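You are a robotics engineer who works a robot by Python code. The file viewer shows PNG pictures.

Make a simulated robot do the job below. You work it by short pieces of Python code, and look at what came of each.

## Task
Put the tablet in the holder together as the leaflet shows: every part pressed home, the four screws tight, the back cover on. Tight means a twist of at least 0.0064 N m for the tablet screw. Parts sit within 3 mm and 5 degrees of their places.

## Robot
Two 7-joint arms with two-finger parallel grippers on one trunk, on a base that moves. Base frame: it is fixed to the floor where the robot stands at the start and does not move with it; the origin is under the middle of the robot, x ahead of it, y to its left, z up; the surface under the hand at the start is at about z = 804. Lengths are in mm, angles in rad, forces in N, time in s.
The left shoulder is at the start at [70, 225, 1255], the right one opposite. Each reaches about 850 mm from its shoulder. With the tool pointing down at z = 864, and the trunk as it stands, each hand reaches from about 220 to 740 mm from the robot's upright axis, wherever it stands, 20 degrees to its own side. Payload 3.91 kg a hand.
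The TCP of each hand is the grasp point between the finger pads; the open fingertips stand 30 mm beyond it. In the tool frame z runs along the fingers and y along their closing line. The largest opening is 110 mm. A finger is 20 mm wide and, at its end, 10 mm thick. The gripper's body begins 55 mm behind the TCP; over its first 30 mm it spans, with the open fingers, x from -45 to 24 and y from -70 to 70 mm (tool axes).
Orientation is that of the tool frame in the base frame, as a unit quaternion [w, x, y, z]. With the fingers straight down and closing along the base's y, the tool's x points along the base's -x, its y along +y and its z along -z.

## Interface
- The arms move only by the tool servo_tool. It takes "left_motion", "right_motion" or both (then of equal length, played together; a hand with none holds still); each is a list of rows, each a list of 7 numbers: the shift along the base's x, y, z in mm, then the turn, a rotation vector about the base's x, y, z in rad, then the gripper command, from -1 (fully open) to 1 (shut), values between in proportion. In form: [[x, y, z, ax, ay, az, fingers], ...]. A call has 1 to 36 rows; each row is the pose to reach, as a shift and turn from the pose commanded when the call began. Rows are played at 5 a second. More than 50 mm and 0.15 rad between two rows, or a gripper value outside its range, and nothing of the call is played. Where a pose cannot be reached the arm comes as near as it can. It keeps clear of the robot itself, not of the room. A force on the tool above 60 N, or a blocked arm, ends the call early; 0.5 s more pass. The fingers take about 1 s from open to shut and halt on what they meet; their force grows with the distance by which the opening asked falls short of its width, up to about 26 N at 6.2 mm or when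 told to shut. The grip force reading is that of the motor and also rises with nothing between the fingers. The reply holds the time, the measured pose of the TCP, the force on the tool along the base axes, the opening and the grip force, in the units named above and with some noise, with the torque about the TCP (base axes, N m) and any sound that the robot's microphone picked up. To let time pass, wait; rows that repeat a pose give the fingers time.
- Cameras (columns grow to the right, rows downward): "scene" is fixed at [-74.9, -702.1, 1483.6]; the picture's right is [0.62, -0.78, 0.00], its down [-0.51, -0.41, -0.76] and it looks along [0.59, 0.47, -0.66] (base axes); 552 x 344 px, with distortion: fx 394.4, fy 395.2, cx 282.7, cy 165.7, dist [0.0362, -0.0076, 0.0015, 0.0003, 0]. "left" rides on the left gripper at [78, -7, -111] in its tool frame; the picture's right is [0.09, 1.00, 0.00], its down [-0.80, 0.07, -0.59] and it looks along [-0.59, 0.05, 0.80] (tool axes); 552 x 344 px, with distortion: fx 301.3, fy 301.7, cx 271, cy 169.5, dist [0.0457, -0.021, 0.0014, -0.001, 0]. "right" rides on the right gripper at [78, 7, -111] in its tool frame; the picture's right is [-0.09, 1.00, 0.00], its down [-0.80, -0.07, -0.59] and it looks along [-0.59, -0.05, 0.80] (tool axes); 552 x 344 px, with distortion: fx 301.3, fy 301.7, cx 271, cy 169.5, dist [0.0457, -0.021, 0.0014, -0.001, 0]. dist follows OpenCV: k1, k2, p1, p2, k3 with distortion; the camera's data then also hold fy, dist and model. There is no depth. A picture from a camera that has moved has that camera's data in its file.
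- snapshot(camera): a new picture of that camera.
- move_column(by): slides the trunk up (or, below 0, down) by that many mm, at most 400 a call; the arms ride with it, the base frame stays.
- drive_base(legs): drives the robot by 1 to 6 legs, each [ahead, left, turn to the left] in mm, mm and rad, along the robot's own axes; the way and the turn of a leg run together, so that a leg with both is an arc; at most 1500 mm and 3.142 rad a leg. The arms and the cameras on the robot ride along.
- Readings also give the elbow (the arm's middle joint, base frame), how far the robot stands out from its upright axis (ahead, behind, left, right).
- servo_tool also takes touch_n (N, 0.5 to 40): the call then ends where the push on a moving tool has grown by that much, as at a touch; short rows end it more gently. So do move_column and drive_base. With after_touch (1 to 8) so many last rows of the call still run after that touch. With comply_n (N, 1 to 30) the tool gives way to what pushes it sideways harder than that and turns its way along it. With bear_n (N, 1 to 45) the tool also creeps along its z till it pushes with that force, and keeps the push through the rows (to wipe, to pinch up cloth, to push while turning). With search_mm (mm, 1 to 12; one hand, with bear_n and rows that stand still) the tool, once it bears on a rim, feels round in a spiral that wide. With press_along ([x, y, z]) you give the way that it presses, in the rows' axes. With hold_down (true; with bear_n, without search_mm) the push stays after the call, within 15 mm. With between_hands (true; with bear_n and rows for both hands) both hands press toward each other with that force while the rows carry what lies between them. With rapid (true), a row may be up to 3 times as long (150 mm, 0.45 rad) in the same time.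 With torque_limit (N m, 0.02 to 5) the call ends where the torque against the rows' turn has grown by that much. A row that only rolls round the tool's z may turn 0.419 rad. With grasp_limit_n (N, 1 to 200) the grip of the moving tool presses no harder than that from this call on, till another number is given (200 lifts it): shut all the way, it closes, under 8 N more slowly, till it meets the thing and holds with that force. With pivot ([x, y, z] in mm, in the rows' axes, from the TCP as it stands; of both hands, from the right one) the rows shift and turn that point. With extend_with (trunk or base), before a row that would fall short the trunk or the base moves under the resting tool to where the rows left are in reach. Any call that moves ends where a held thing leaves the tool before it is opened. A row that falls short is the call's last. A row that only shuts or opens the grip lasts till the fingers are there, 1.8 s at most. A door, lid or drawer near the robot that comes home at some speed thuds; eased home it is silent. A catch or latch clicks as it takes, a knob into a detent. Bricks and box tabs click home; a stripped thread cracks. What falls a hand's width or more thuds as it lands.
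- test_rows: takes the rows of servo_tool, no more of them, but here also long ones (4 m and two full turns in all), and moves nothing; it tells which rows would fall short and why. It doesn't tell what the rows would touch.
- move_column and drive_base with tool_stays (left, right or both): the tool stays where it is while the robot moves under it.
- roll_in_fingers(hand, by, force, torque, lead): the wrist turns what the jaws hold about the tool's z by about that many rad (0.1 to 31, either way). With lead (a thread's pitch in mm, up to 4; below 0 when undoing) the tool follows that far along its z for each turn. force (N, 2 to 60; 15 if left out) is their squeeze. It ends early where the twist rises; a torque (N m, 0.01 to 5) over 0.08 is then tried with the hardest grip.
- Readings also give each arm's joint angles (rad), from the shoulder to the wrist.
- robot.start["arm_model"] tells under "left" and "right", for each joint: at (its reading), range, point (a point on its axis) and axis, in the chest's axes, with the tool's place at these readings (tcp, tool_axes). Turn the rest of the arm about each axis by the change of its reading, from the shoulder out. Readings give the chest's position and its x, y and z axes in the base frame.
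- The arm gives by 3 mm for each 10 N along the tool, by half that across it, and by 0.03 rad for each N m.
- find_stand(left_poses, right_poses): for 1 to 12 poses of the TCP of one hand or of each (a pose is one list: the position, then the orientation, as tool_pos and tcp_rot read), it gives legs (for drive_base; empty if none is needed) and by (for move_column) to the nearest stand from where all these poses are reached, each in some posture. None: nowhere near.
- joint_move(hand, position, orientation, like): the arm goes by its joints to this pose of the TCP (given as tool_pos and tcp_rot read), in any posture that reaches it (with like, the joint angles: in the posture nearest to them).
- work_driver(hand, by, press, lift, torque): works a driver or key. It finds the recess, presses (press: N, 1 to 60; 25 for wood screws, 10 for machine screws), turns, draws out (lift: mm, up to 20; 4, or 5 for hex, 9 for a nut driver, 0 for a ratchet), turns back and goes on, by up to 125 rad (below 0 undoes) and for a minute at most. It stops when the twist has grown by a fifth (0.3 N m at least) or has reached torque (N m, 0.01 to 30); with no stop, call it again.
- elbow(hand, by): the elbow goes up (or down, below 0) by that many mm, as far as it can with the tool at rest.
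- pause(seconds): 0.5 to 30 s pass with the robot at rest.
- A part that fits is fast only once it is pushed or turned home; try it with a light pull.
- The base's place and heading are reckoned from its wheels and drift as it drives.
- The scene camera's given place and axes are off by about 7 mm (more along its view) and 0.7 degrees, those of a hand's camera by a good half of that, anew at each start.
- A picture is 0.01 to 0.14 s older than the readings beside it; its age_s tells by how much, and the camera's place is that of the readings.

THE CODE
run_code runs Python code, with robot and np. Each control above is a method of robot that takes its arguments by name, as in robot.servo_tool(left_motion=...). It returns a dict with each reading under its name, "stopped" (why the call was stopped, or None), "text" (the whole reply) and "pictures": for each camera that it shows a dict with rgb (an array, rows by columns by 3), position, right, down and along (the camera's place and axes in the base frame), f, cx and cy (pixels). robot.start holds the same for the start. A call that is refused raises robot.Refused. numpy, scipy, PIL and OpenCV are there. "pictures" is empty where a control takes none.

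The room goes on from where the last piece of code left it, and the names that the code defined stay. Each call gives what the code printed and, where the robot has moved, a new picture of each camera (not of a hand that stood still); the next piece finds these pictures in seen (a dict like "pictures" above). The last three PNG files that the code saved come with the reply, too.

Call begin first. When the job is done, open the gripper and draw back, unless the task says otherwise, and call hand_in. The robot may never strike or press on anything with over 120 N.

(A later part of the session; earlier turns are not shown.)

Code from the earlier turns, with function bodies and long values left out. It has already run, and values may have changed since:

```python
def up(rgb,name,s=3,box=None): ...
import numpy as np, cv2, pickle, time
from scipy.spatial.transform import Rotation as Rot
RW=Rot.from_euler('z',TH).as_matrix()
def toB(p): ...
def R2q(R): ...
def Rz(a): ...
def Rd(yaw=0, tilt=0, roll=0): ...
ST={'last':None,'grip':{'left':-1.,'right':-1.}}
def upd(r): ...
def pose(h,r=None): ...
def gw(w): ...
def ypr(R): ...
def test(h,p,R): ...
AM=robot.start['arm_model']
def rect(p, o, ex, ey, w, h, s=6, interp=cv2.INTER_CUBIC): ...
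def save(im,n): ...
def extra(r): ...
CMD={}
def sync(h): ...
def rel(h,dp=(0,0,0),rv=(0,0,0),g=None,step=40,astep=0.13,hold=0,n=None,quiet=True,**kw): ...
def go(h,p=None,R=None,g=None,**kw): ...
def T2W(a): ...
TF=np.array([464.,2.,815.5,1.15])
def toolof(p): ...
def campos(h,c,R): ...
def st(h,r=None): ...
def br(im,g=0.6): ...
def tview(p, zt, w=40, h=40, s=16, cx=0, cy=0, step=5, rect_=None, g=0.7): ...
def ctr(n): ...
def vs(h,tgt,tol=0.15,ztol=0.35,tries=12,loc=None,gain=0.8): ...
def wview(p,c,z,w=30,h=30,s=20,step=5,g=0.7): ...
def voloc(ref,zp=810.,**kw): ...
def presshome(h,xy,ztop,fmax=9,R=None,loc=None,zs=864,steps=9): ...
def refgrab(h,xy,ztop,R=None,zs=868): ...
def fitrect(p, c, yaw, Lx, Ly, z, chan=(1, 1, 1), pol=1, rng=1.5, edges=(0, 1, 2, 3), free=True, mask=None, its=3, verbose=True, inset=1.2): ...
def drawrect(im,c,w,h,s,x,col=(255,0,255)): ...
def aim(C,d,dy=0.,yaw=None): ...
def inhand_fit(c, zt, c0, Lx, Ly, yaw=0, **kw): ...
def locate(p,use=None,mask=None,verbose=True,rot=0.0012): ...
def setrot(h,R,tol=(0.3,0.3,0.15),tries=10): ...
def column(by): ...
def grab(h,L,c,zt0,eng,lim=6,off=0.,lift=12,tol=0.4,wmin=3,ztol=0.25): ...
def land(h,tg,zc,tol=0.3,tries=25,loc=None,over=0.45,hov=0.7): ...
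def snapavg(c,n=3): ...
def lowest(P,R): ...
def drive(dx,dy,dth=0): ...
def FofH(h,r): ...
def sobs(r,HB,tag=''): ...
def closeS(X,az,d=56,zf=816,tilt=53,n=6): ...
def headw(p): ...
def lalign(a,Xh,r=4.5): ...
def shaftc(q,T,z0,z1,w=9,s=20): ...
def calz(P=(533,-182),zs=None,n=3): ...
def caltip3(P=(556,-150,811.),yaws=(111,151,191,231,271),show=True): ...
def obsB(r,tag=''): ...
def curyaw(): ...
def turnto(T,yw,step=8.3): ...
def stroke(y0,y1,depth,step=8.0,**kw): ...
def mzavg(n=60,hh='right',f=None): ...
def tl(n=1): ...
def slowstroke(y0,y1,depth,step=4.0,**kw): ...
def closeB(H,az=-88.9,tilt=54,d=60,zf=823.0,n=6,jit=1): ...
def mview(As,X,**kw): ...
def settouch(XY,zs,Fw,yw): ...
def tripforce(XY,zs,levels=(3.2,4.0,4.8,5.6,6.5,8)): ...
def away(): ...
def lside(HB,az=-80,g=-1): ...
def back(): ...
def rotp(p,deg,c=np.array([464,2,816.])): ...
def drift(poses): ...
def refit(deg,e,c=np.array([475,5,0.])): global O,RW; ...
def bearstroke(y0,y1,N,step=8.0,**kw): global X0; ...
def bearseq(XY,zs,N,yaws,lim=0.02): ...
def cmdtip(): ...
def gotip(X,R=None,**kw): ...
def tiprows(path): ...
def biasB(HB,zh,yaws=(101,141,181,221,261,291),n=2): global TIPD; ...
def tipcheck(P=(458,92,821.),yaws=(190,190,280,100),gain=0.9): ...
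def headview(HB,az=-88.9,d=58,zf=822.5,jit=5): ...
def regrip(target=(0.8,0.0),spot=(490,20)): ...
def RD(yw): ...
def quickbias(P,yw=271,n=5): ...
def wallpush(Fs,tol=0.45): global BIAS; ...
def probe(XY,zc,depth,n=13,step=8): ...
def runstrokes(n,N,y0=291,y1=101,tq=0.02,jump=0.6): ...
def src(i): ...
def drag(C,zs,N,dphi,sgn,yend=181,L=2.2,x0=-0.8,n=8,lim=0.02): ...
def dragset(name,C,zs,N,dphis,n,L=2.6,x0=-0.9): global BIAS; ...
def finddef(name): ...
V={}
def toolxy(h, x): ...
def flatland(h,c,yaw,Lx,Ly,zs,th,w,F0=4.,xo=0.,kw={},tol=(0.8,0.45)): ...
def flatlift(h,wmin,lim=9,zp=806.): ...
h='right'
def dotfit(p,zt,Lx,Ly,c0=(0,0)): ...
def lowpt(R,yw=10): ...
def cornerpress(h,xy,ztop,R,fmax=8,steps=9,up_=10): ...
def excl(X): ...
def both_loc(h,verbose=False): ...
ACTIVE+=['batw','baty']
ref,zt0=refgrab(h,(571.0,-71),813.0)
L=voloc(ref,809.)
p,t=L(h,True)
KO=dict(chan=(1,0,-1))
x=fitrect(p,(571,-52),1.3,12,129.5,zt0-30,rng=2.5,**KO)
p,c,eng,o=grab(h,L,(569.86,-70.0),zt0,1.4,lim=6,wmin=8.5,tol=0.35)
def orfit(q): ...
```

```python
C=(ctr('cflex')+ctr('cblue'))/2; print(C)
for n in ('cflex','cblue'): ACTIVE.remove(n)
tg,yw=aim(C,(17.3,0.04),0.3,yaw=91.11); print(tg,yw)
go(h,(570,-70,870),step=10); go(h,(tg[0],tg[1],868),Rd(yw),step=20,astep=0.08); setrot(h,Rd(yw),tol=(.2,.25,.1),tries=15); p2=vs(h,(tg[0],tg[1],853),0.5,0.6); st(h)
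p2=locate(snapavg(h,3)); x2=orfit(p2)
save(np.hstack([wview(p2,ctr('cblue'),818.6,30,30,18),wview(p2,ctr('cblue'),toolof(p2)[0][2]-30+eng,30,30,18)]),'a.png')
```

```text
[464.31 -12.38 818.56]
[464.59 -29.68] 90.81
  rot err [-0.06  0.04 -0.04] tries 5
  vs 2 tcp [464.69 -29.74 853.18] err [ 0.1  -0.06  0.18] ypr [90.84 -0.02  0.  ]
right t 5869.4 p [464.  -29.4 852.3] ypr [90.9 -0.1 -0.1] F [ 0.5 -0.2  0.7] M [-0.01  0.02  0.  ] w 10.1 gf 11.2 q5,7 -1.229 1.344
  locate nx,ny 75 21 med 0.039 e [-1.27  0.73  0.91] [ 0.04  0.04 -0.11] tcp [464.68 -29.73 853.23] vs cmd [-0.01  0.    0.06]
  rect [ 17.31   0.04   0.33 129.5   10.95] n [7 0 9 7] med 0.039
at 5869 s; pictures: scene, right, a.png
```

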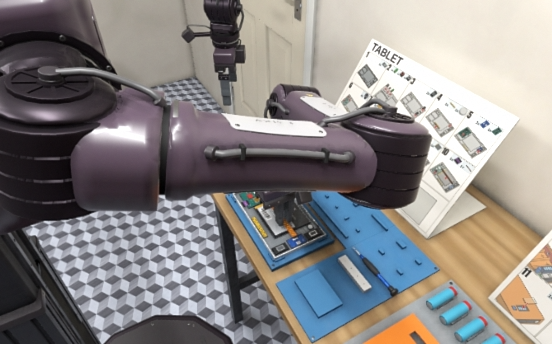

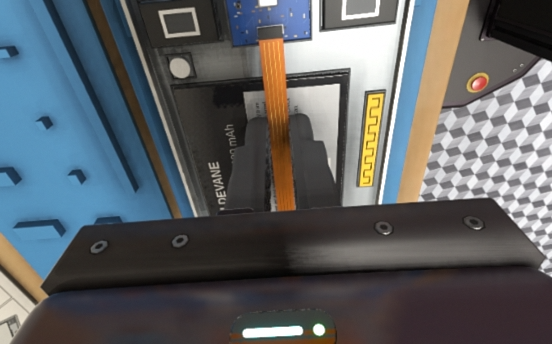

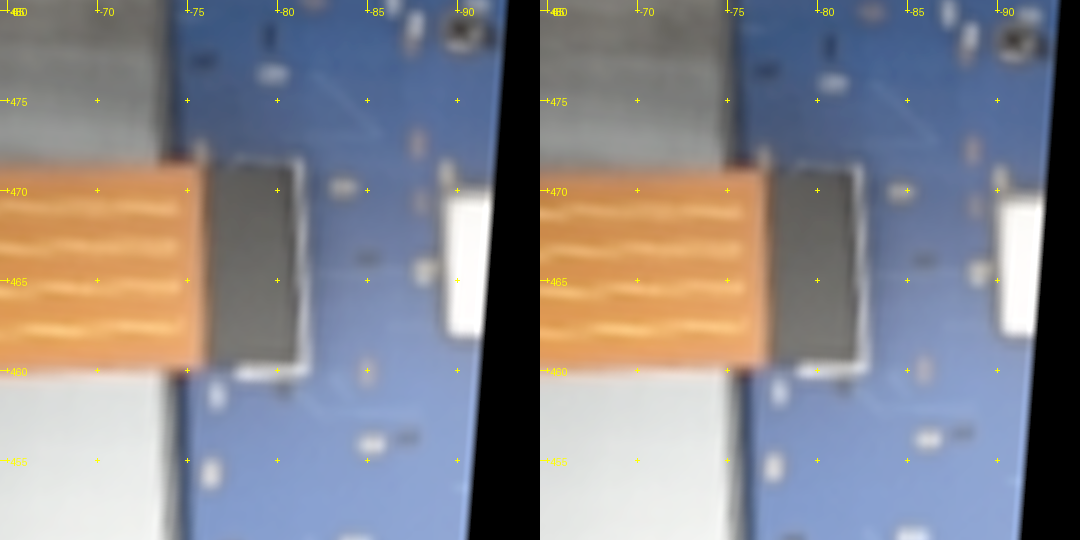

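```python
p,t,F=land(h,tg,849.35,tol=0.22); print(ypr(toolof(p)[1]))
a=locate(snapavg(h,3))
if np.abs(t[:2]-tg).max()<0.3:
    rel(h,g=gw(14.5),hold=4); b=locate(snapavg(h,3)); CMD[h][0]=toolof(b)[0].copy(); rel(h,(0,0,10),step=3)
    go(h,(464,-40,868),g=-1,hold=2); b=locate(snapavg(h,3))
    go(h,(463,70,868),hold=2); c=locate(snapavg(h,3))
    save(np.hstack([wview(c,ctr('cflex'),820.2,30,30,18),wview(b,ctr('cblue'),820.2,30,30,18)]),'a.png')
```

```text
land 6 tcp [464.47 -29.57 849.13] err [-0.12  0.11] F [-1.21  0.37  2.06] ypr [90.81  0.04  0.04]
[90.81  0.04  0.04]
  locate nx,ny 74 26 med 0.029 e [ 0.5  -0.55  0.71] [ 0.02  0.03 -0.07] tcp [464.65 -29.57 849.14] vs cmd [ 0.18 -0.01  0.46]
  locate nx,ny 72 26 med 0.038 e [ 0.49 -0.6   0.72] [ 0.02  0.03 -0.05] tcp [464.34 -29.36 849.13] vs cmd [-0.13  0.2   0.45]
  locate nx,ny 88 28 med 0.049 e [0.17 0.6  0.11] [ 0.06  0.02 -0.1 ] tcp [464.17 -39.95 867.6 ] vs cmd [ 0.17  0.05 -0.4 ]
  locate nx,ny 50 61 med 0.076 e [-0.23  0.19 -0.7 ] [ 0.   -0.01  0.  ] tcp [463.43  69.85 867.24] vs cmd [ 0.43 -0.15 -0.76]
at 5879 s; pictures: scene, right, a.png
```

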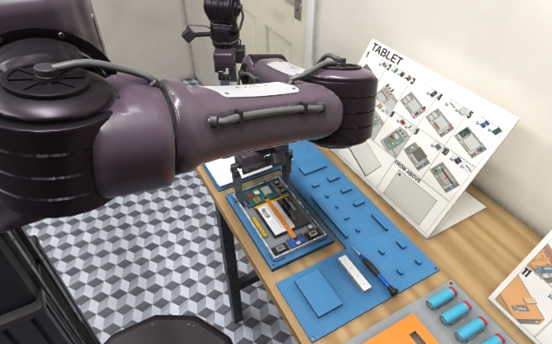

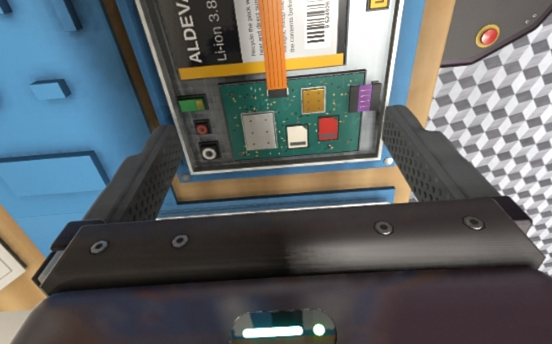

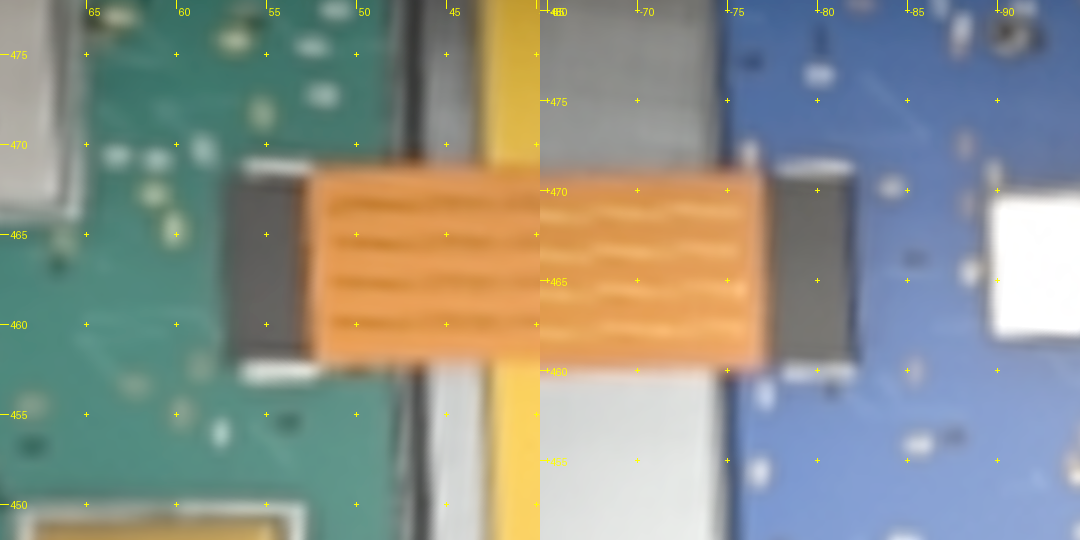

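```python
presshome(h,(463.0,52.5),820.4,steps=8,fmax=7)
presshome(h,(465.5,-76.0),820.4,steps=8,fmax=7)
```

```text
vs 2 tcp [462.89  52.34 852.07] err [-0.11 -0.16 -0.13] ypr [91.03  0.34  0.04]
   press 0 F [0.2 0.3 0. ] tcp [463.37  52.43 851.31] cmd z 851.17
   press 1 F [ 0.1 -0.4 -0. ] tcp [462.42  52.18 850.52] cmd z 850.27
   >> heard: snap
   press 2 F [-0.2 -0.7  1.2] tcp [462.83  51.97 850.17] cmd z 849.37
   press 3 F [ 0.3 -1.9  3.8] tcp [462.77  52.01 849.96] cmd z 848.47
   press 4 F [-1.4 -1.8  7.3] tcp [462.93  51.98 849.83] cmd z 847.57
  vs 2 tcp [465.27 -76.02 852.08] err [-0.23 -0.02 -0.12] ypr [90.99  0.33  0.18]
   press 0 F [0.  0.2 0.1] tcp [465.15 -76.84 851.48] cmd z 851.18
   press 1 F [ 0.2 -0.1  0.3] tcp [464.76 -76.46 850.87] cmd z 850.28
   press 2 F [-0.2  0.1  0.1] tcp [465.22 -76.49 850.3 ] cmd z 849.38
   press 3 F [-0.9 -0.2  4.3] tcp [465.48 -76.41 850.13] cmd z 848.48
   press 4 F [-0.5 -1.5  7. ] tcp [465.42 -76.41 850.17] cmd z 847.58
at 5897 s; pictures: scene, right
```

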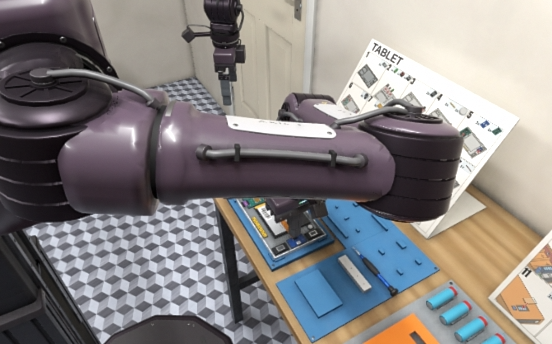

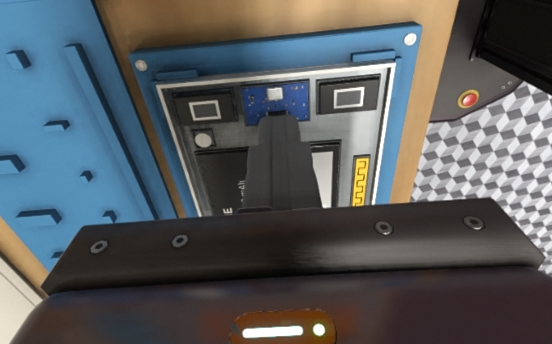

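```python
go(h,(440,-5,950),Rd(181.1),g=-1,hold=2); go(h,(462,-5,950),hold=2); a=locate(snapavg(h,4))
save(wview(a,(464,0),819,230,140,5.6,20),'a.png')
go(h,(600,-60,1010),hold=2); b=snapavg(h,2); save(wview(b,(580,-50),808,520,300,2.4,50),'b.png')
go(h,(520,-300,980),Rd(100)); go('right',(480,-380,980),Rd(30))
go('left',(470,205,960),Rd(-88.9),g=-1,hold=2); c=snapavg('left',3); V['cv']=c
save(wview(c,(485,205),813,190,260,4,20),'c.png')
```

```text
locate nx,ny 95 84 med 0.088 e [-0.56 -1.09  1.62] [ 0.02  0.   -0.01] tcp [461.51  -5.31 949.76] vs cmd [-0.49 -0.31 -0.24]
at 5911 s; pictures: scene, right, left, a.png, b.png, c.png
```

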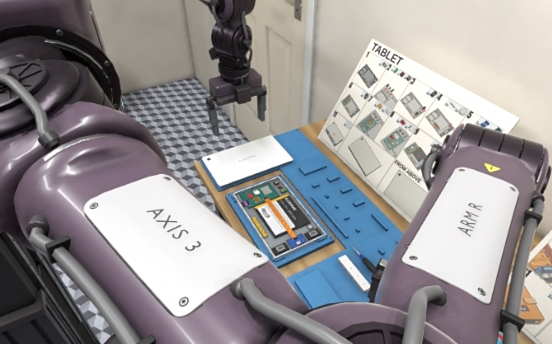

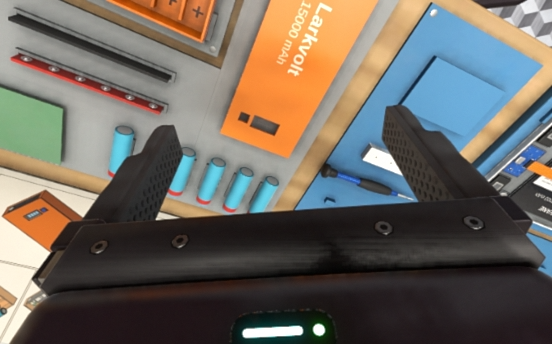

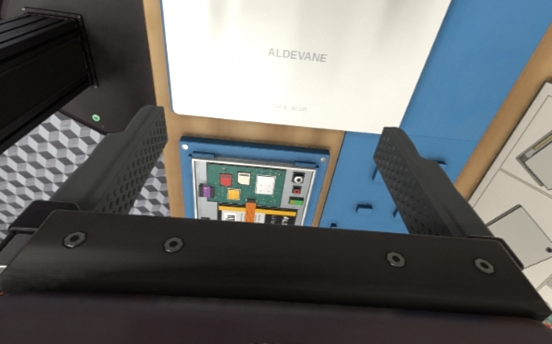

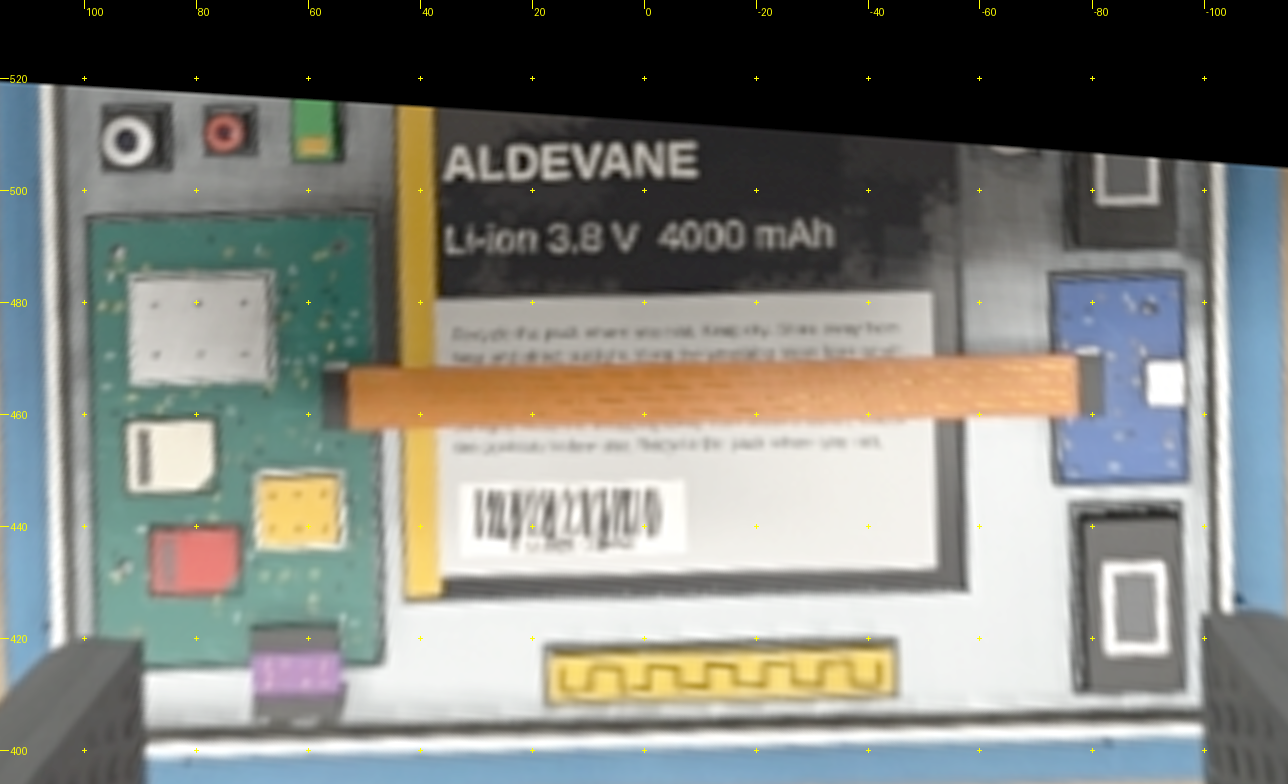

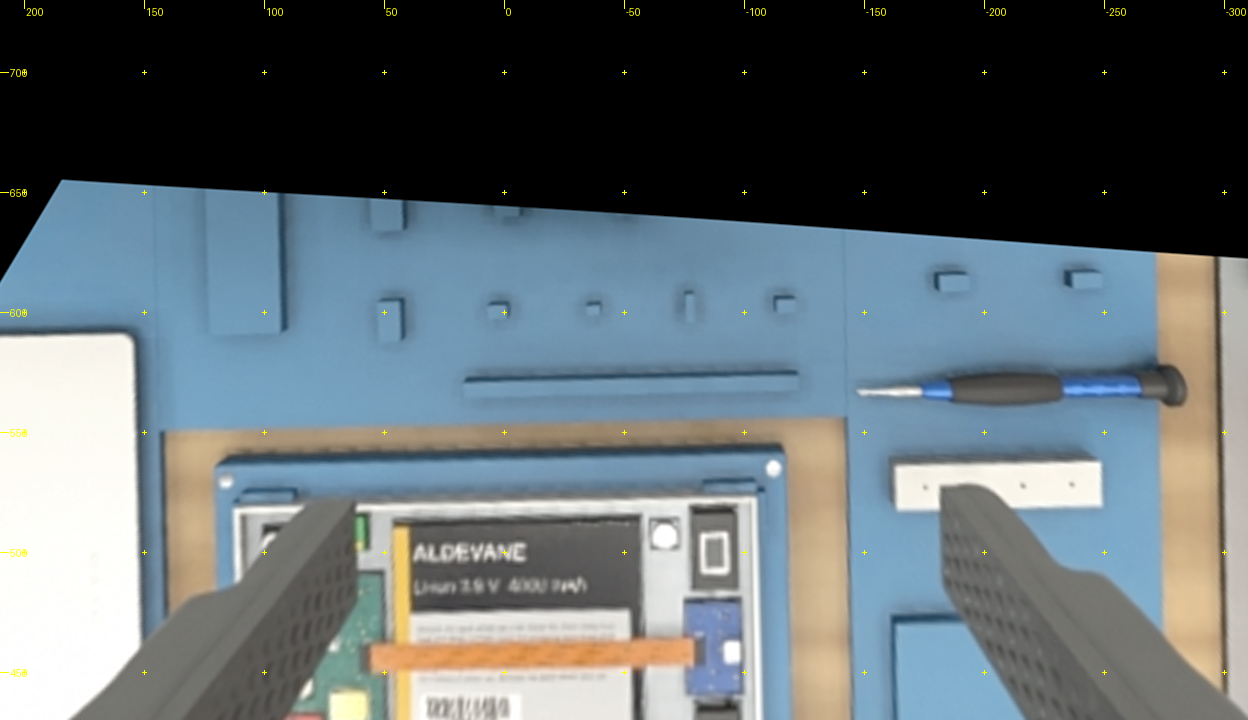

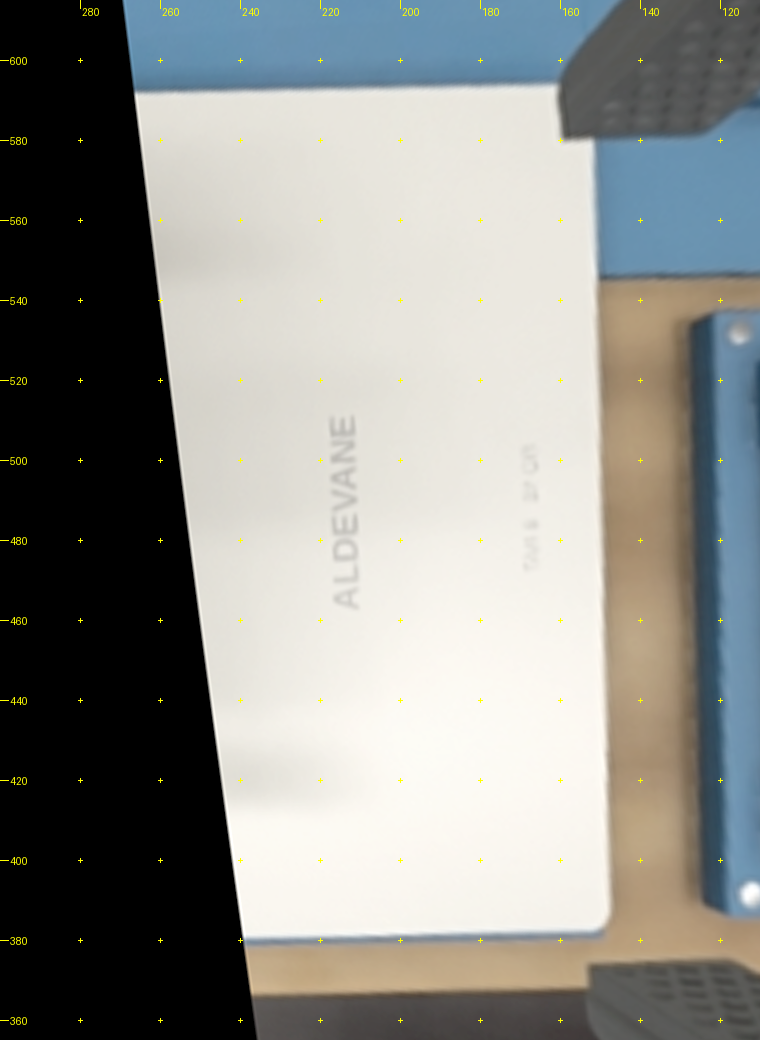

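```python
h='left'
R=Rd(-88.9,60); P=campos(h,(420,345,835),R); print(P,lowest(P,R)); test(h,P,R)
go(h,(420,260,960)); go(h,P+[0,0,60],R); go(h,P,R,touch_n=3,hold=1,step=10); a=snapavg(h,4); V['cs']=a
save(br(rect(a,np.array([480,274.,830]),np.array([-1.,0,0]),np.array([0,0,-1.]),115,32,11),.8),'a.png')
up(a['rgb'],'b.png',2)
```

```text
[431.44 212.8  848.51] 824.8531249169633
every row is in reach
at 5918 s; pictures: scene, left, a.png, b.png
```

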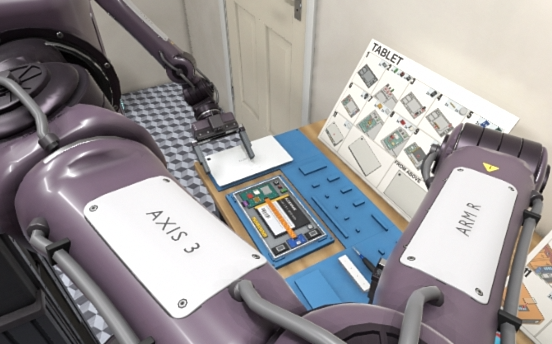

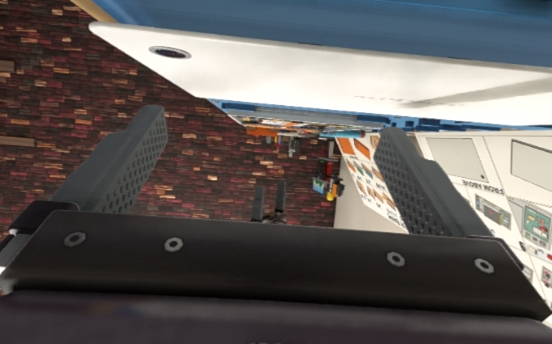

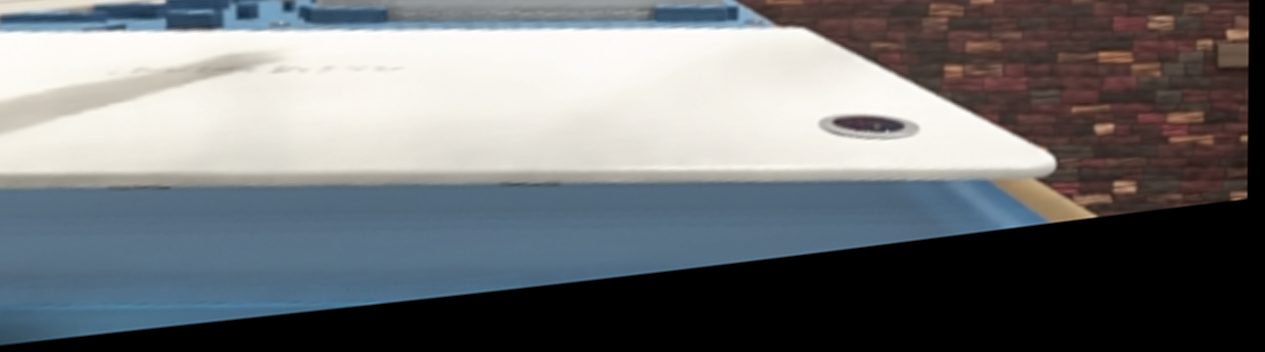

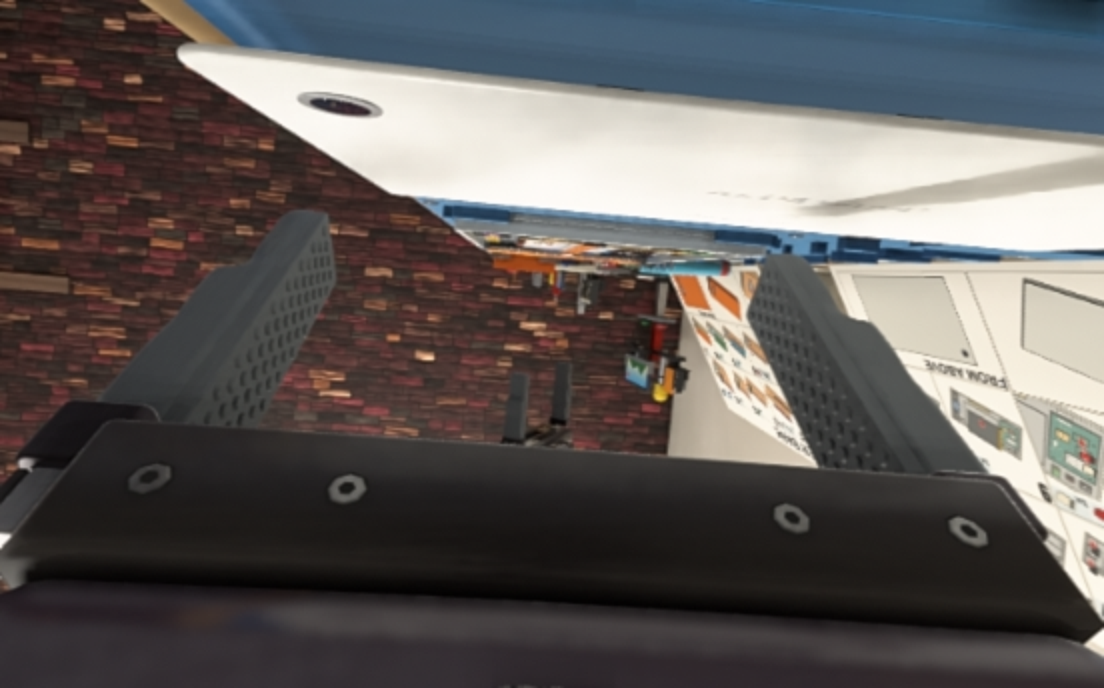

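```python
go(h,P+[0,0,70]); go(h,(470,260,980),Rd(-40))
r=drive(0,95)
def drift2(h,poses):
    D=[];E=[]
    for P,yw in poses:
        go(h,np.array(P,float),Rd(yw),hold=1); b=snapavg(h,2); q=locate(b,verbose=True,rot=0.02); t0,R0=toolof(b); t1,R1=toolof(q)
        D.append(np.degrees(Rot.from_matrix(R1@R0.T).as_rotvec())); E.append(t1-t0)
    print(np.array(D),np.array(E)); return np.mean(D,0),np.mean(E,0)
go('right',(480,-100,950),Rd(100))
dr,de=drift2('right',[((460,10,900),181),((460,30,890),221),((460,30,890),141),((460,-30,890),181),((460,0,890),91)])
```

```text
[62.5, -83.9, -0.391] [71.49 91.45  0.  ]
  locate nx,ny 92 80 med 0.073 e [0.63 0.64 1.53] [-0.03 -0.07 -0.01] tcp [459.27  11.73 899.74] vs cmd [-0.73  1.73 -0.26]
  locate nx,ny 107 65 med 0.086 e [0.42 0.9  0.79] [-0.08  0.01  0.06] tcp [460.52  32.54 890.3 ] vs cmd [0.52 2.54 0.3 ]
  locate nx,ny 107 62 med 0.057 e [-0.09  0.8   0.74] [ 0.06 -0.16 -0.03] tcp [459.97  31.83 890.57] vs cmd [-0.03  1.83  0.57]
  locate nx,ny 89 87 med 0.086 e [-0.04  1.18  0.8 ] [ 0.06 -0.06  0.  ] tcp [460.78 -27.63 890.93] vs cmd [0.78 2.37 0.93]
  locate nx,ny 108 30 med 0.074 e [ 0.16 -0.07 -0.  ] [ 0.18 -0.19 -0.1 ] tcp [459.29   2.79 890.15] vs cmd [-0.71  2.79  0.15]
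[[-0.03 -0.07 -0.01]
 [-0.08  0.01  0.06]
 [ 0.06 -0.16 -0.03]
 [ 0.06 -0.06  0.  ]
 [ 0.18 -0.19 -0.1 ]] [[ 0.63  0.64  1.53]
 [ 0.43  0.9   0.8 ]
 [-0.09  0.8   0.73]
 [-0.04  1.18  0.8 ]
 [ 0.16 -0.07 -0.  ]]
at 5938 s; pictures: scene, right, left
```

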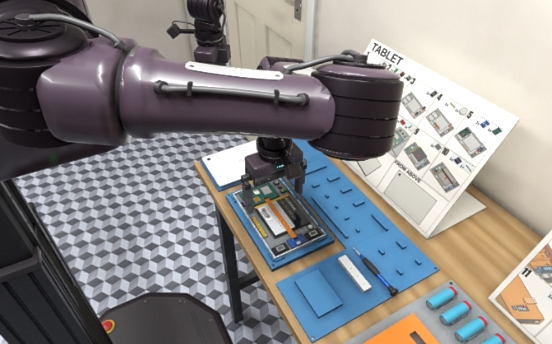

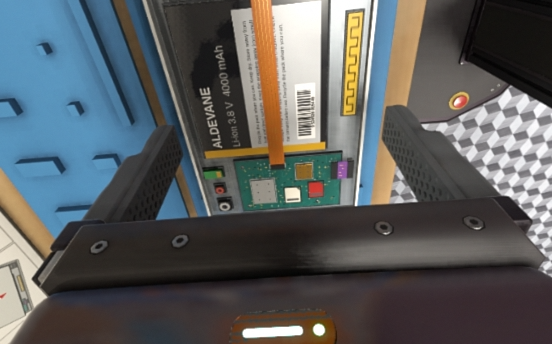

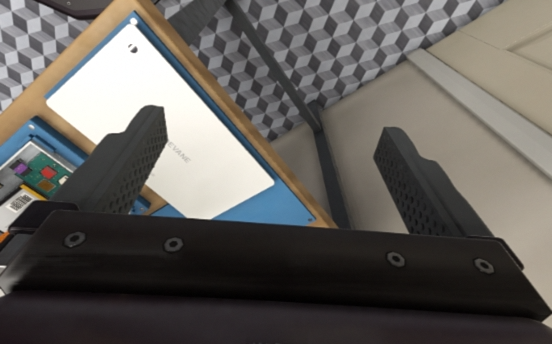

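```python
refit(dr[2],de); sync('left'); sync('right')
go('right',(480,-150,950),Rd(150))
h='left'; go(h,(487,213,900),Rd(-45),g=1,grasp_limit_n=15); go(h,(487,213,870),Rd(-45),hold=2)
ref,zt0=refgrab(h,(487,213),814.5); P_=[pose(h)[0] for i in range(6) if upd(robot.pause(seconds=0.5))]; print(np.mean(P_,0))
rel(h,(0,0,30)); go(h,(487,190,975),Rd(-88.9),g=-1); go(h,(487,245,990),hold=2); a=snapavg(h,3)
ZC=np.mean(P_,0)[2]-30
KC=dict(chan=(1,0.3,0))
xc=fitrect(a,(487,212.5),1.1,210,125,ZC,rng=3,inset=8,**KC)
save(drawrect(wview(a,xc[:2],ZC,170,250,4,20),xc[:2],170,250,4,xc),'a.png')
```

```text
settle 8 F [-0.2  0.5  1.7] read [486.18 211.36 844.1 ]
ref [485.58 211.24 844.94] cmd [487.  213.  841.6]
[486.2  211.31 844.1 ]
  rect [486.58 213.85   1.26 209.17 124.52] n [18 25 24 22] med 0.048
at 5963 s; pictures: scene, right, left, a.png
```

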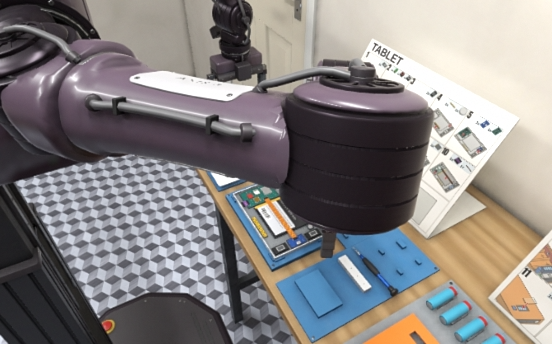

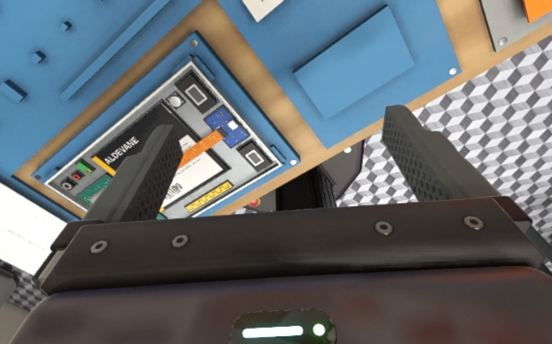

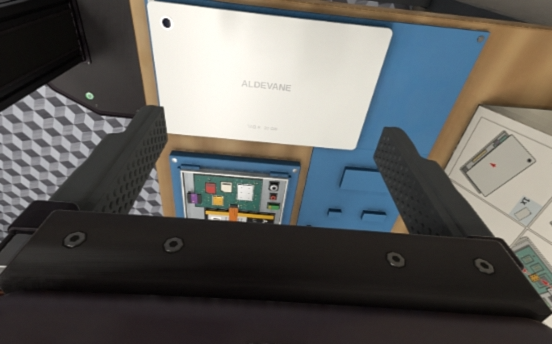

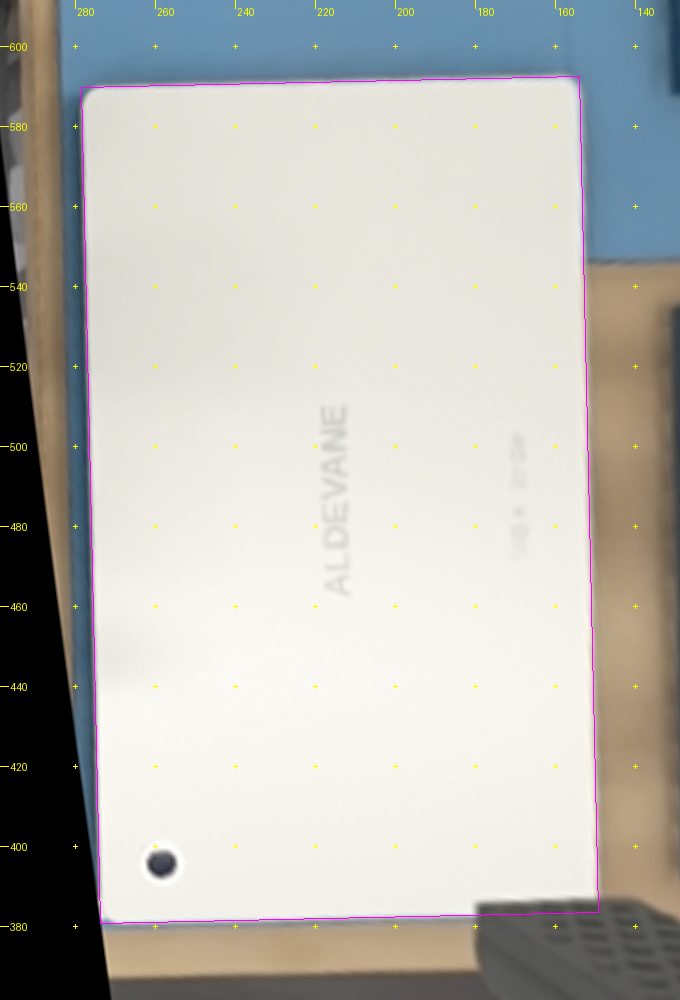

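```python
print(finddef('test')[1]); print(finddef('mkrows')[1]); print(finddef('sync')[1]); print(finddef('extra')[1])
CC=np.array([486.58,213.85]); CY=1.26; uC=Rz(CY)[:,0]
PL=np.r_[CC,880]-120*uC; PR=np.r_[CC,880]+120*uC
go('left',(400,230,950),Rd(-40)); test('left',PL,Rd(CY)); test('left',PL-[0,0,40],Rd(CY))
test('right',PR,Rd(180+CY)); test('right',PR-[0,0,40],Rd(180+CY))
print(ST['last']['chest position'])
```

```text
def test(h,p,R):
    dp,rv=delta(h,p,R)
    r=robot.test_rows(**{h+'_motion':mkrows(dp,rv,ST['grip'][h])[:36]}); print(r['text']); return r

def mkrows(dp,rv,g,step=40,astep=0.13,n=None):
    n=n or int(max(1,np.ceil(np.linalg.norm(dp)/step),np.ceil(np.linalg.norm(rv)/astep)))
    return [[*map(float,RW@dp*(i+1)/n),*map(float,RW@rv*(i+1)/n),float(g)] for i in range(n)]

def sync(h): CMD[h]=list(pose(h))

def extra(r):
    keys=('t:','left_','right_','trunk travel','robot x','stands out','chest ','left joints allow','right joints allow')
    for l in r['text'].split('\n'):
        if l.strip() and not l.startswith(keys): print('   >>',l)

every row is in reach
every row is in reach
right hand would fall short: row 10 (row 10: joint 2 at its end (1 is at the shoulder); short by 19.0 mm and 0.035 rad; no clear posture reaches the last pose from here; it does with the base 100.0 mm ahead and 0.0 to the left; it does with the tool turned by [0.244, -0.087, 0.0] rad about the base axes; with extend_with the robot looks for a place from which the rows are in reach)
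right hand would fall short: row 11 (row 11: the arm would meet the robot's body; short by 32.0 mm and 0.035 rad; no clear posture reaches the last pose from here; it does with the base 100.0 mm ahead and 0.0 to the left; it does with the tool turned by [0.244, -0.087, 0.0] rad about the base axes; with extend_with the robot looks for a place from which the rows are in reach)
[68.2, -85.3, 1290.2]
at 5965 s; pictures: scene, left
```

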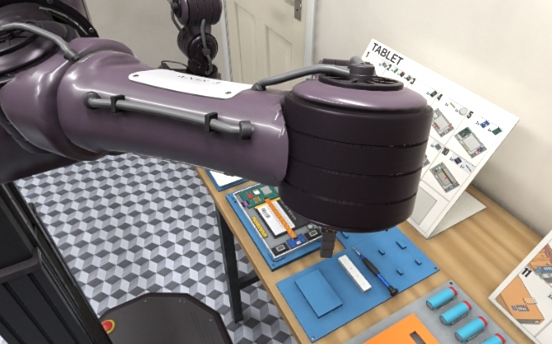

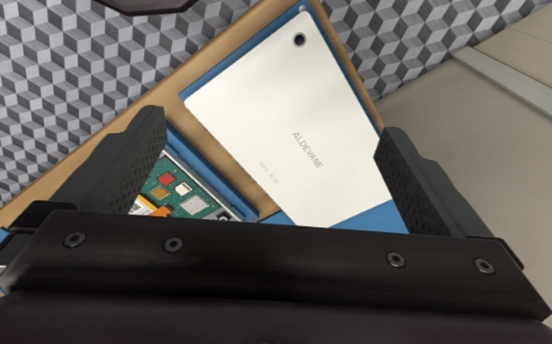

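```python
CE=T2W(np.array([0.07,-0.92,5.4])); EY=TF[3]-90; print(CE,EY)
def carrypose(s,z,half=114.7,sr=None):
    sr=s if sr is None else sr
    c=CC+(CE[:2]-CC)*s; yw=CY+(EY-CY)*sr; u=Rz(yw)[:,0]
    return (np.r_[c,z]-half*u,Rd(yw)),(np.r_[c,z]+half*u,Rd(180+yw))
def bp(P,R): return [*map(float,toB(P)),*map(float,R2q(RW@R))]
ps=[carrypose(0,840,120),carrypose(0,880,120),carrypose(0.33,858),carrypose(0.66,858),carrypose(1,848,120)]
r=robot.find_stand(left_poses=[bp(*a) for a,b in ps],right_poses=[bp(*b) for a,b in ps]); print(r['text'])
print([l for l in ST['last']['text'].split('\n') if 'stands out' in l or 'robot x' in l])
```

```text
[464.09   1.08 821.17] -88.89901752469694
legs: [[0.0, 75.0, 0.0], [0.0, 0.0, 0.262]]
by: 0.0
['robot x, y, heading: [62.4, -84.1, -0.391]', 'stands out: [497.0, 265.0, 478.0, 544.0]']
at 5965 s; pictures: scene
```

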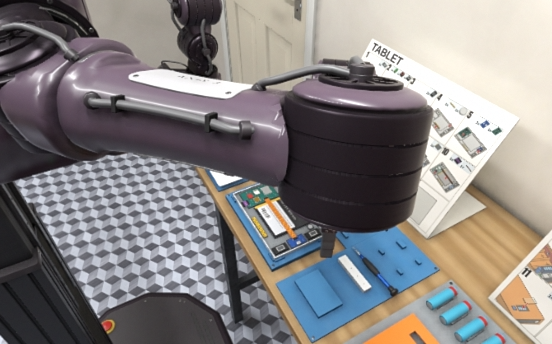

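```python
go('left',(430,200,950),Rd(-40))
r=drive(0,62)
go('right',(480,-30,950),Rd(181))
dr,de=drift2('right',[((460,10,900),181),((460,30,890),221),((460,30,890),141),((460,-30,890),181)])
refit(dr[2],de); sync('left'); sync('right')
go('right',(540,40,930),Rd(181))
test('left',PL,Rd(CY)); test('left',PL-[0,0,40],Rd(CY))
test('right',PR,Rd(180+CY)); test('right',PR-[0,0,40],Rd(180+CY))
```

```text
[87.9, -24.0, -0.384] [ 72.16 157.31   0.  ]
  locate nx,ny 90 80 med 0.08 e [ 0.69 -0.55 -0.83] [-0.1  -0.02  0.01] tcp [460.32   8.54 900.66] vs cmd [ 0.32 -1.46  0.66]
  locate nx,ny 105 64 med 0.087 e [1.15 0.99 0.02] [ 0.04 -0.08  0.02] tcp [461.06  29.34 890.48] vs cmd [ 1.06 -0.66  0.48]
  locate nx,ny 110 59 med 0.051 e [-0.02  0.95 -0.12] [ 0.13 -0.28  0.06] tcp [460.89  29.32 890.49] vs cmd [ 0.89 -0.68  0.49]
  locate nx,ny 88 89 med 0.071 e [ 0.4  -1.02  0.44] [-0.01 -0.14  0.08] tcp [460.94 -30.68 890.42] vs cmd [ 0.94 -0.68  0.42]
[[-0.1  -0.02  0.01]
 [ 0.04 -0.08  0.02]
 [ 0.13 -0.28  0.06]
 [-0.01 -0.14  0.08]] [[ 0.69 -0.55 -0.83]
 [ 1.15  0.99  0.02]
 [-0.02  0.95 -0.12]
 [ 0.4  -1.02  0.44]]
left hand would fall short: row 6 (row 6: joint 5, 7 at its end (1 is at the shoulder); short by 19.0 mm and 0.122 rad; another posture of the arm reaches the last pose; with extend_with the robot looks for a place from which the rows are in reach)
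every row is in reach
every row is in reach
every row is in reach
at 5977 s; pictures: scene, right, left
```

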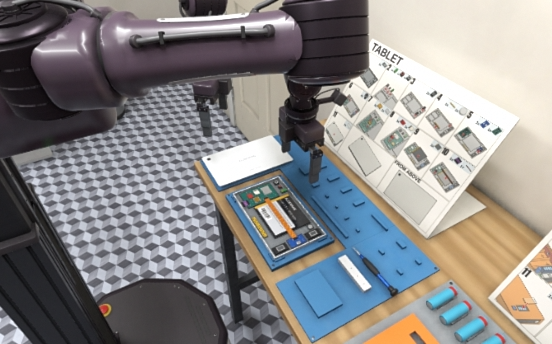

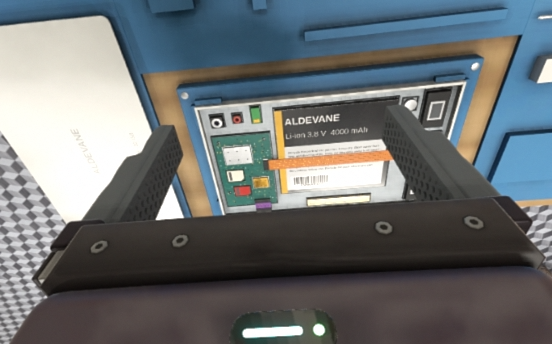

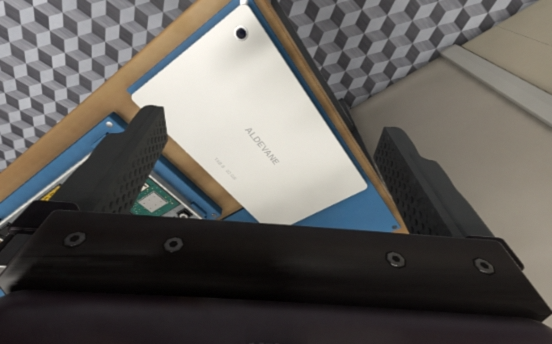

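```python
for dz in (60,80,110):
    print(dz); test('left',PL-[0,0,dz],Rd(CY+4)); test('right',PR-[-5,0,dz],Rd(180+CY))
print(ST['last']['chest position'],ST['last']['trunk travel left (down, up)'])
```

```text
60
every row is in reach
every row is in reach
80
every row is in reach
right hand would fall short: row 6 (row 6: the arm would meet the robot's body; short by 5.0 mm and 0.0 rad; another posture of the arm reaches the last pose; with extend_with the robot looks for a place from which the rows are in reach)
110
every row is in reach
right hand would fall short: row 7 (row 7: the arm would meet the robot's body; short by 19.0 mm and 0.0 rad; the last pose is in reach with the trunk moved by -50.0 mm; with extend_with the robot looks for a place from which the rows are in reach)
[92.9, -26.7, 1287.6] [-778.0, 162.0]
at 5977 s; pictures: scene
```

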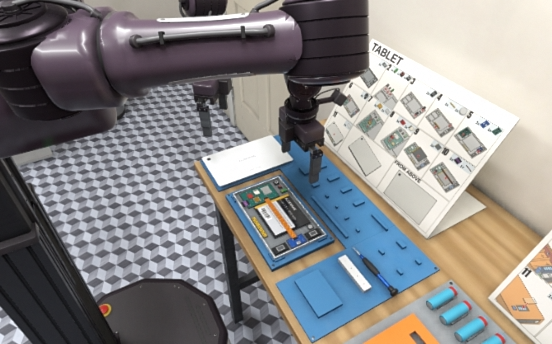

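```python
go('right',(500,-40,950)); go('left',(430,230,950))
r=drive(0,0,0.19)
go('left',(420,300,950),Rd(-30)); go('right',(480,0,950),Rd(181))
dr,de=drift2('right',[((460,10,900),181),((460,30,890),221),((460,30,890),141),((460,-30,890),181)])
refit(dr[2],de); sync('left'); sync('right')
go('right',(540,40,930),Rd(181)); go('left',(400,230,920),Rd(-30))
for dz in (0,45):
    print(dz); test('left',PL-[0,0,dz],Rd(CY+4)); test('right',PR-[-5,0,dz+20],Rd(180+CY))
print(ST['last']['chest position'])
```

```text
[86.3, -20.7, -0.199] [ 69.86 159.53   0.  ]
  locate nx,ny 89 83 med 0.077 e [-0.43  0.38  0.86] [-0.07 -0.04  0.04] tcp [460.76  11.8  900.82] vs cmd [0.76 1.8  0.82]
  locate nx,ny 103 65 med 0.081 e [-0.32  0.92 -0.57] [-0.01 -0.05  0.16] tcp [460.64  32.09 890.77] vs cmd [0.64 2.09 0.77]
  locate nx,ny 107 62 med 0.062 e [ 1.15 -0.17  0.71] [ 0.08 -0.28  0.17] tcp [460.56  31.41 890.95] vs cmd [0.56 1.41 0.95]
  locate nx,ny 88 89 med 0.072 e [0.08 0.89 0.6 ] [ 0.07 -0.17  0.02] tcp [460.61 -28.6  890.42] vs cmd [0.61 1.4  0.42]
[[-0.07 -0.04  0.04]
 [-0.01 -0.05  0.16]
 [ 0.08 -0.28  0.17]
 [ 0.07 -0.17  0.02]] [[-0.43  0.38  0.86]
 [-0.32  0.92 -0.57]
 [ 1.14 -0.18  0.71]
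 [ 0.08  0.89  0.6 ]]
0
left hand would fall short: row 5 (row 5: joint 5, 7 at its end (1 is at the shoulder); short by 6.0 mm and 0.07 rad; another posture of the arm reaches the last pose; with extend_with the robot looks for a place from which the rows are in reach)
every row is in reach
45
every row is in reach
every row is in reach
[93.8, -27.5, 1292.3]
at 5991 s; pictures: scene, left
```

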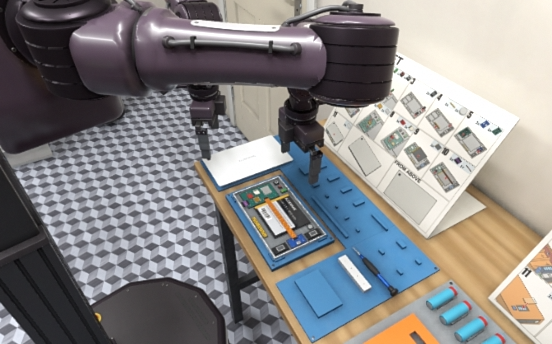

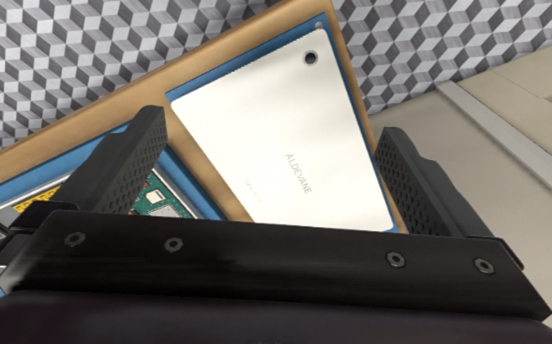

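```python
column(22)
(a,Ra),(b,Rb)=carrypose(0,864,114.7)
go('left',a+[10,0,10],Rd(-15),g=gw(50),grasp_limit_n=200); go('left',a,Ra,hold=1)
go('right',b+[0,0,40],Rb,g=gw(50),grasp_limit_n=200); go('right',b,Rb,hold=1)
st('left'); st('right')
def bothrows(path):
    # path: list of ((PL,RL),(PR,RR)) absolute poses
    out={}
    for k,hh in enumerate(('left','right')):
        p0,R0=CMD[hh]; out[hh+'_motion']=[[*map(float,RW@(q[k][0]-p0)),*map(float,RW@Rot.from_matrix(q[k][1]@R0.T).as_rotvec()),float(ST['grip'][hh])] for q in path]
    return out
def bothgo(path,**kw):
    r=upd(robot.servo_tool(**bothrows(path),**kw)); extra(r)
    if r['stopped'] or 'out of reach' in r['text']: print('STOP',r['stopped']); sync('left'); sync('right')
    else:
        for k,hh in enumerate(('left','right')): CMD[hh]=[path[-1][k][0].copy(),path[-1][k][1].copy()]
    return r
def jinfo():
    r=ST['last']; d=np.linalg.norm(pose('left')[0]-pose('right')[0])
    print('  d %.1f'%d,'qL',np.round(r['left_joint angles'],2),'qR',np.round(r['right_joint angles'],2),'chest',r['chest position'][2])
print(np.array(AM['left']['range']).T)
path=[carrypose(s,864) for s in np.linspace(0,1,25)[1:]]
print(robot.test_rows(**bothrows(path))['text']); jinfo()
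```

```text
left t 5997.2 p [372.3 211.6 865.1] ypr [ 1.1 -0.1 -0.1] F [-0.3 -0.5  0.2] M [0.01 0.   0.03] w 49.9 gf 0.1 q5,7 -1.19 3.016
right t 5997.2 p [599.5 216.9 863.6] ypr [-178.9   -0.2   -0. ] F [-0.   0.1  0. ] M [-0.02  0.02  0.01] w 50.1 gf 0.0 q5,7 -1.143 -0.414
[[-1.15 -0.4  -2.57  0.03 -1.47 -2.01 -3.  ]
 [ 2.97  2.57  2.57  2.51  1.47  2.01  3.  ]]
every row is in reach
  d 227.3 qL [ 1.32  0.18 -1.97  1.82 -1.19 -0.35  3.02] qR [ 1.37  0.14 -1.92  1.08 -1.14 -0.01 -0.41] chest 1312.2
at 5997 s; pictures: scene, right, left
```

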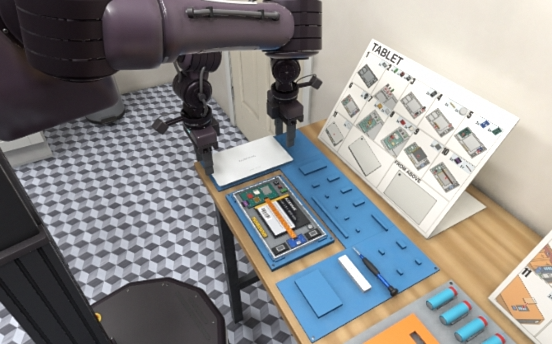

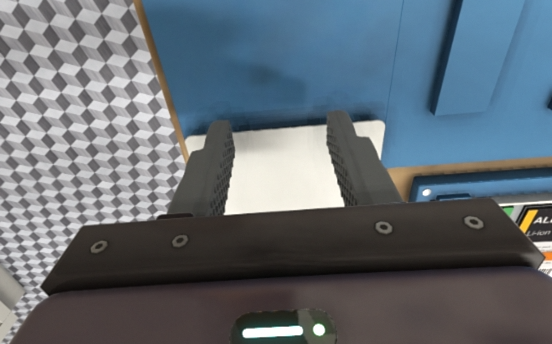

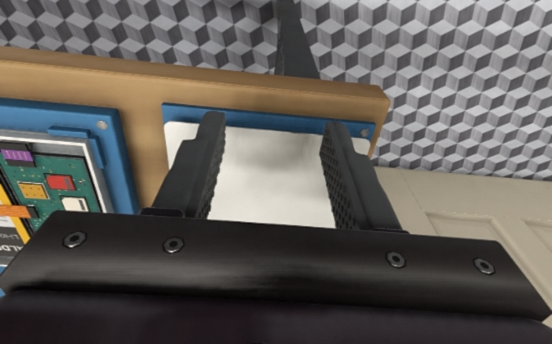

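```python
for s0 in np.arange(0,1,0.25):
    r=bothgo([carrypose(s,864) for s in np.linspace(s0,s0+0.25,8)[1:]]+[carrypose(s0+0.25,864)]*2); jinfo(); print(FofH('left',r).round(1),FofH('right',r).round(1), pose('left')[0]-CMD['left'][0], pose('right')[0]-CMD['right'][0])
    if r['stopped']: break
a=locate(snapavg('left',3)); b=locate(snapavg('right',3))
```

```text
d 230.7 qL [ 1.35  0.13 -2.01  1.8  -1.16 -0.32  2.66] qR [ 1.36  0.48 -1.88  1.4  -1.14 -0.12 -0.08] chest 1313.8
[-0.1  0.2 -0.2] [-0.1  0.2 -0.3] [-0.9  -0.22 -0.1 ] [-0.08 -1.81  1.  ]
  d 229.7 qL [ 1.4   0.05 -2.05  1.72 -1.11 -0.24  2.27] qR [ 1.31  0.79 -1.83  1.64 -1.13 -0.22  0.21] chest 1314.3
[-0.   0.1 -0.2] [0.2 0.1 0.2] [ 0.52 -0.    0.8 ] [-0.16 -1.08  0.5 ]
  d 229.7 qL [ 1.46 -0.08 -2.09  1.58 -1.06 -0.12  1.87] qR [ 1.28  1.08 -1.84  1.84 -1.09 -0.27  0.49] chest 1312.7
[ 0.1  0.  -0. ] [-0.3 -0.5  0.5] [ 0.85  0.06 -0.5 ] [-1.7  -1.36 -0.3 ]
  d 229.7 qL [ 1.44 -0.22 -2.06  1.32 -1.1  -0.01  1.4 ] qR [ 1.3   1.34 -1.93  2.   -1.01 -0.31  0.76] chest 1307.2
[0.1 0.1 0.3] [-0.  -0.2  0.1] [ 0.66 -0.39  0.3 ] [-0.82 -0.76 -0.7 ]
  locate nx,ny 15 11 med 0.074 e [-0.34 -1.17  0.08] [ 0.   -0.01  0.  ] tcp [462.72 114.93 864.99] vs cmd [ 0.83 -0.83  0.99]
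  locate nx,ny 7 15 med 0.044 e [0.63 0.75 0.85] [ 0.01 -0.01  0.01] tcp [ 466.25 -113.03  864.83] vs cmd [-0.04  0.57  0.83]
at 6006 s; pictures: scene, right, left
```

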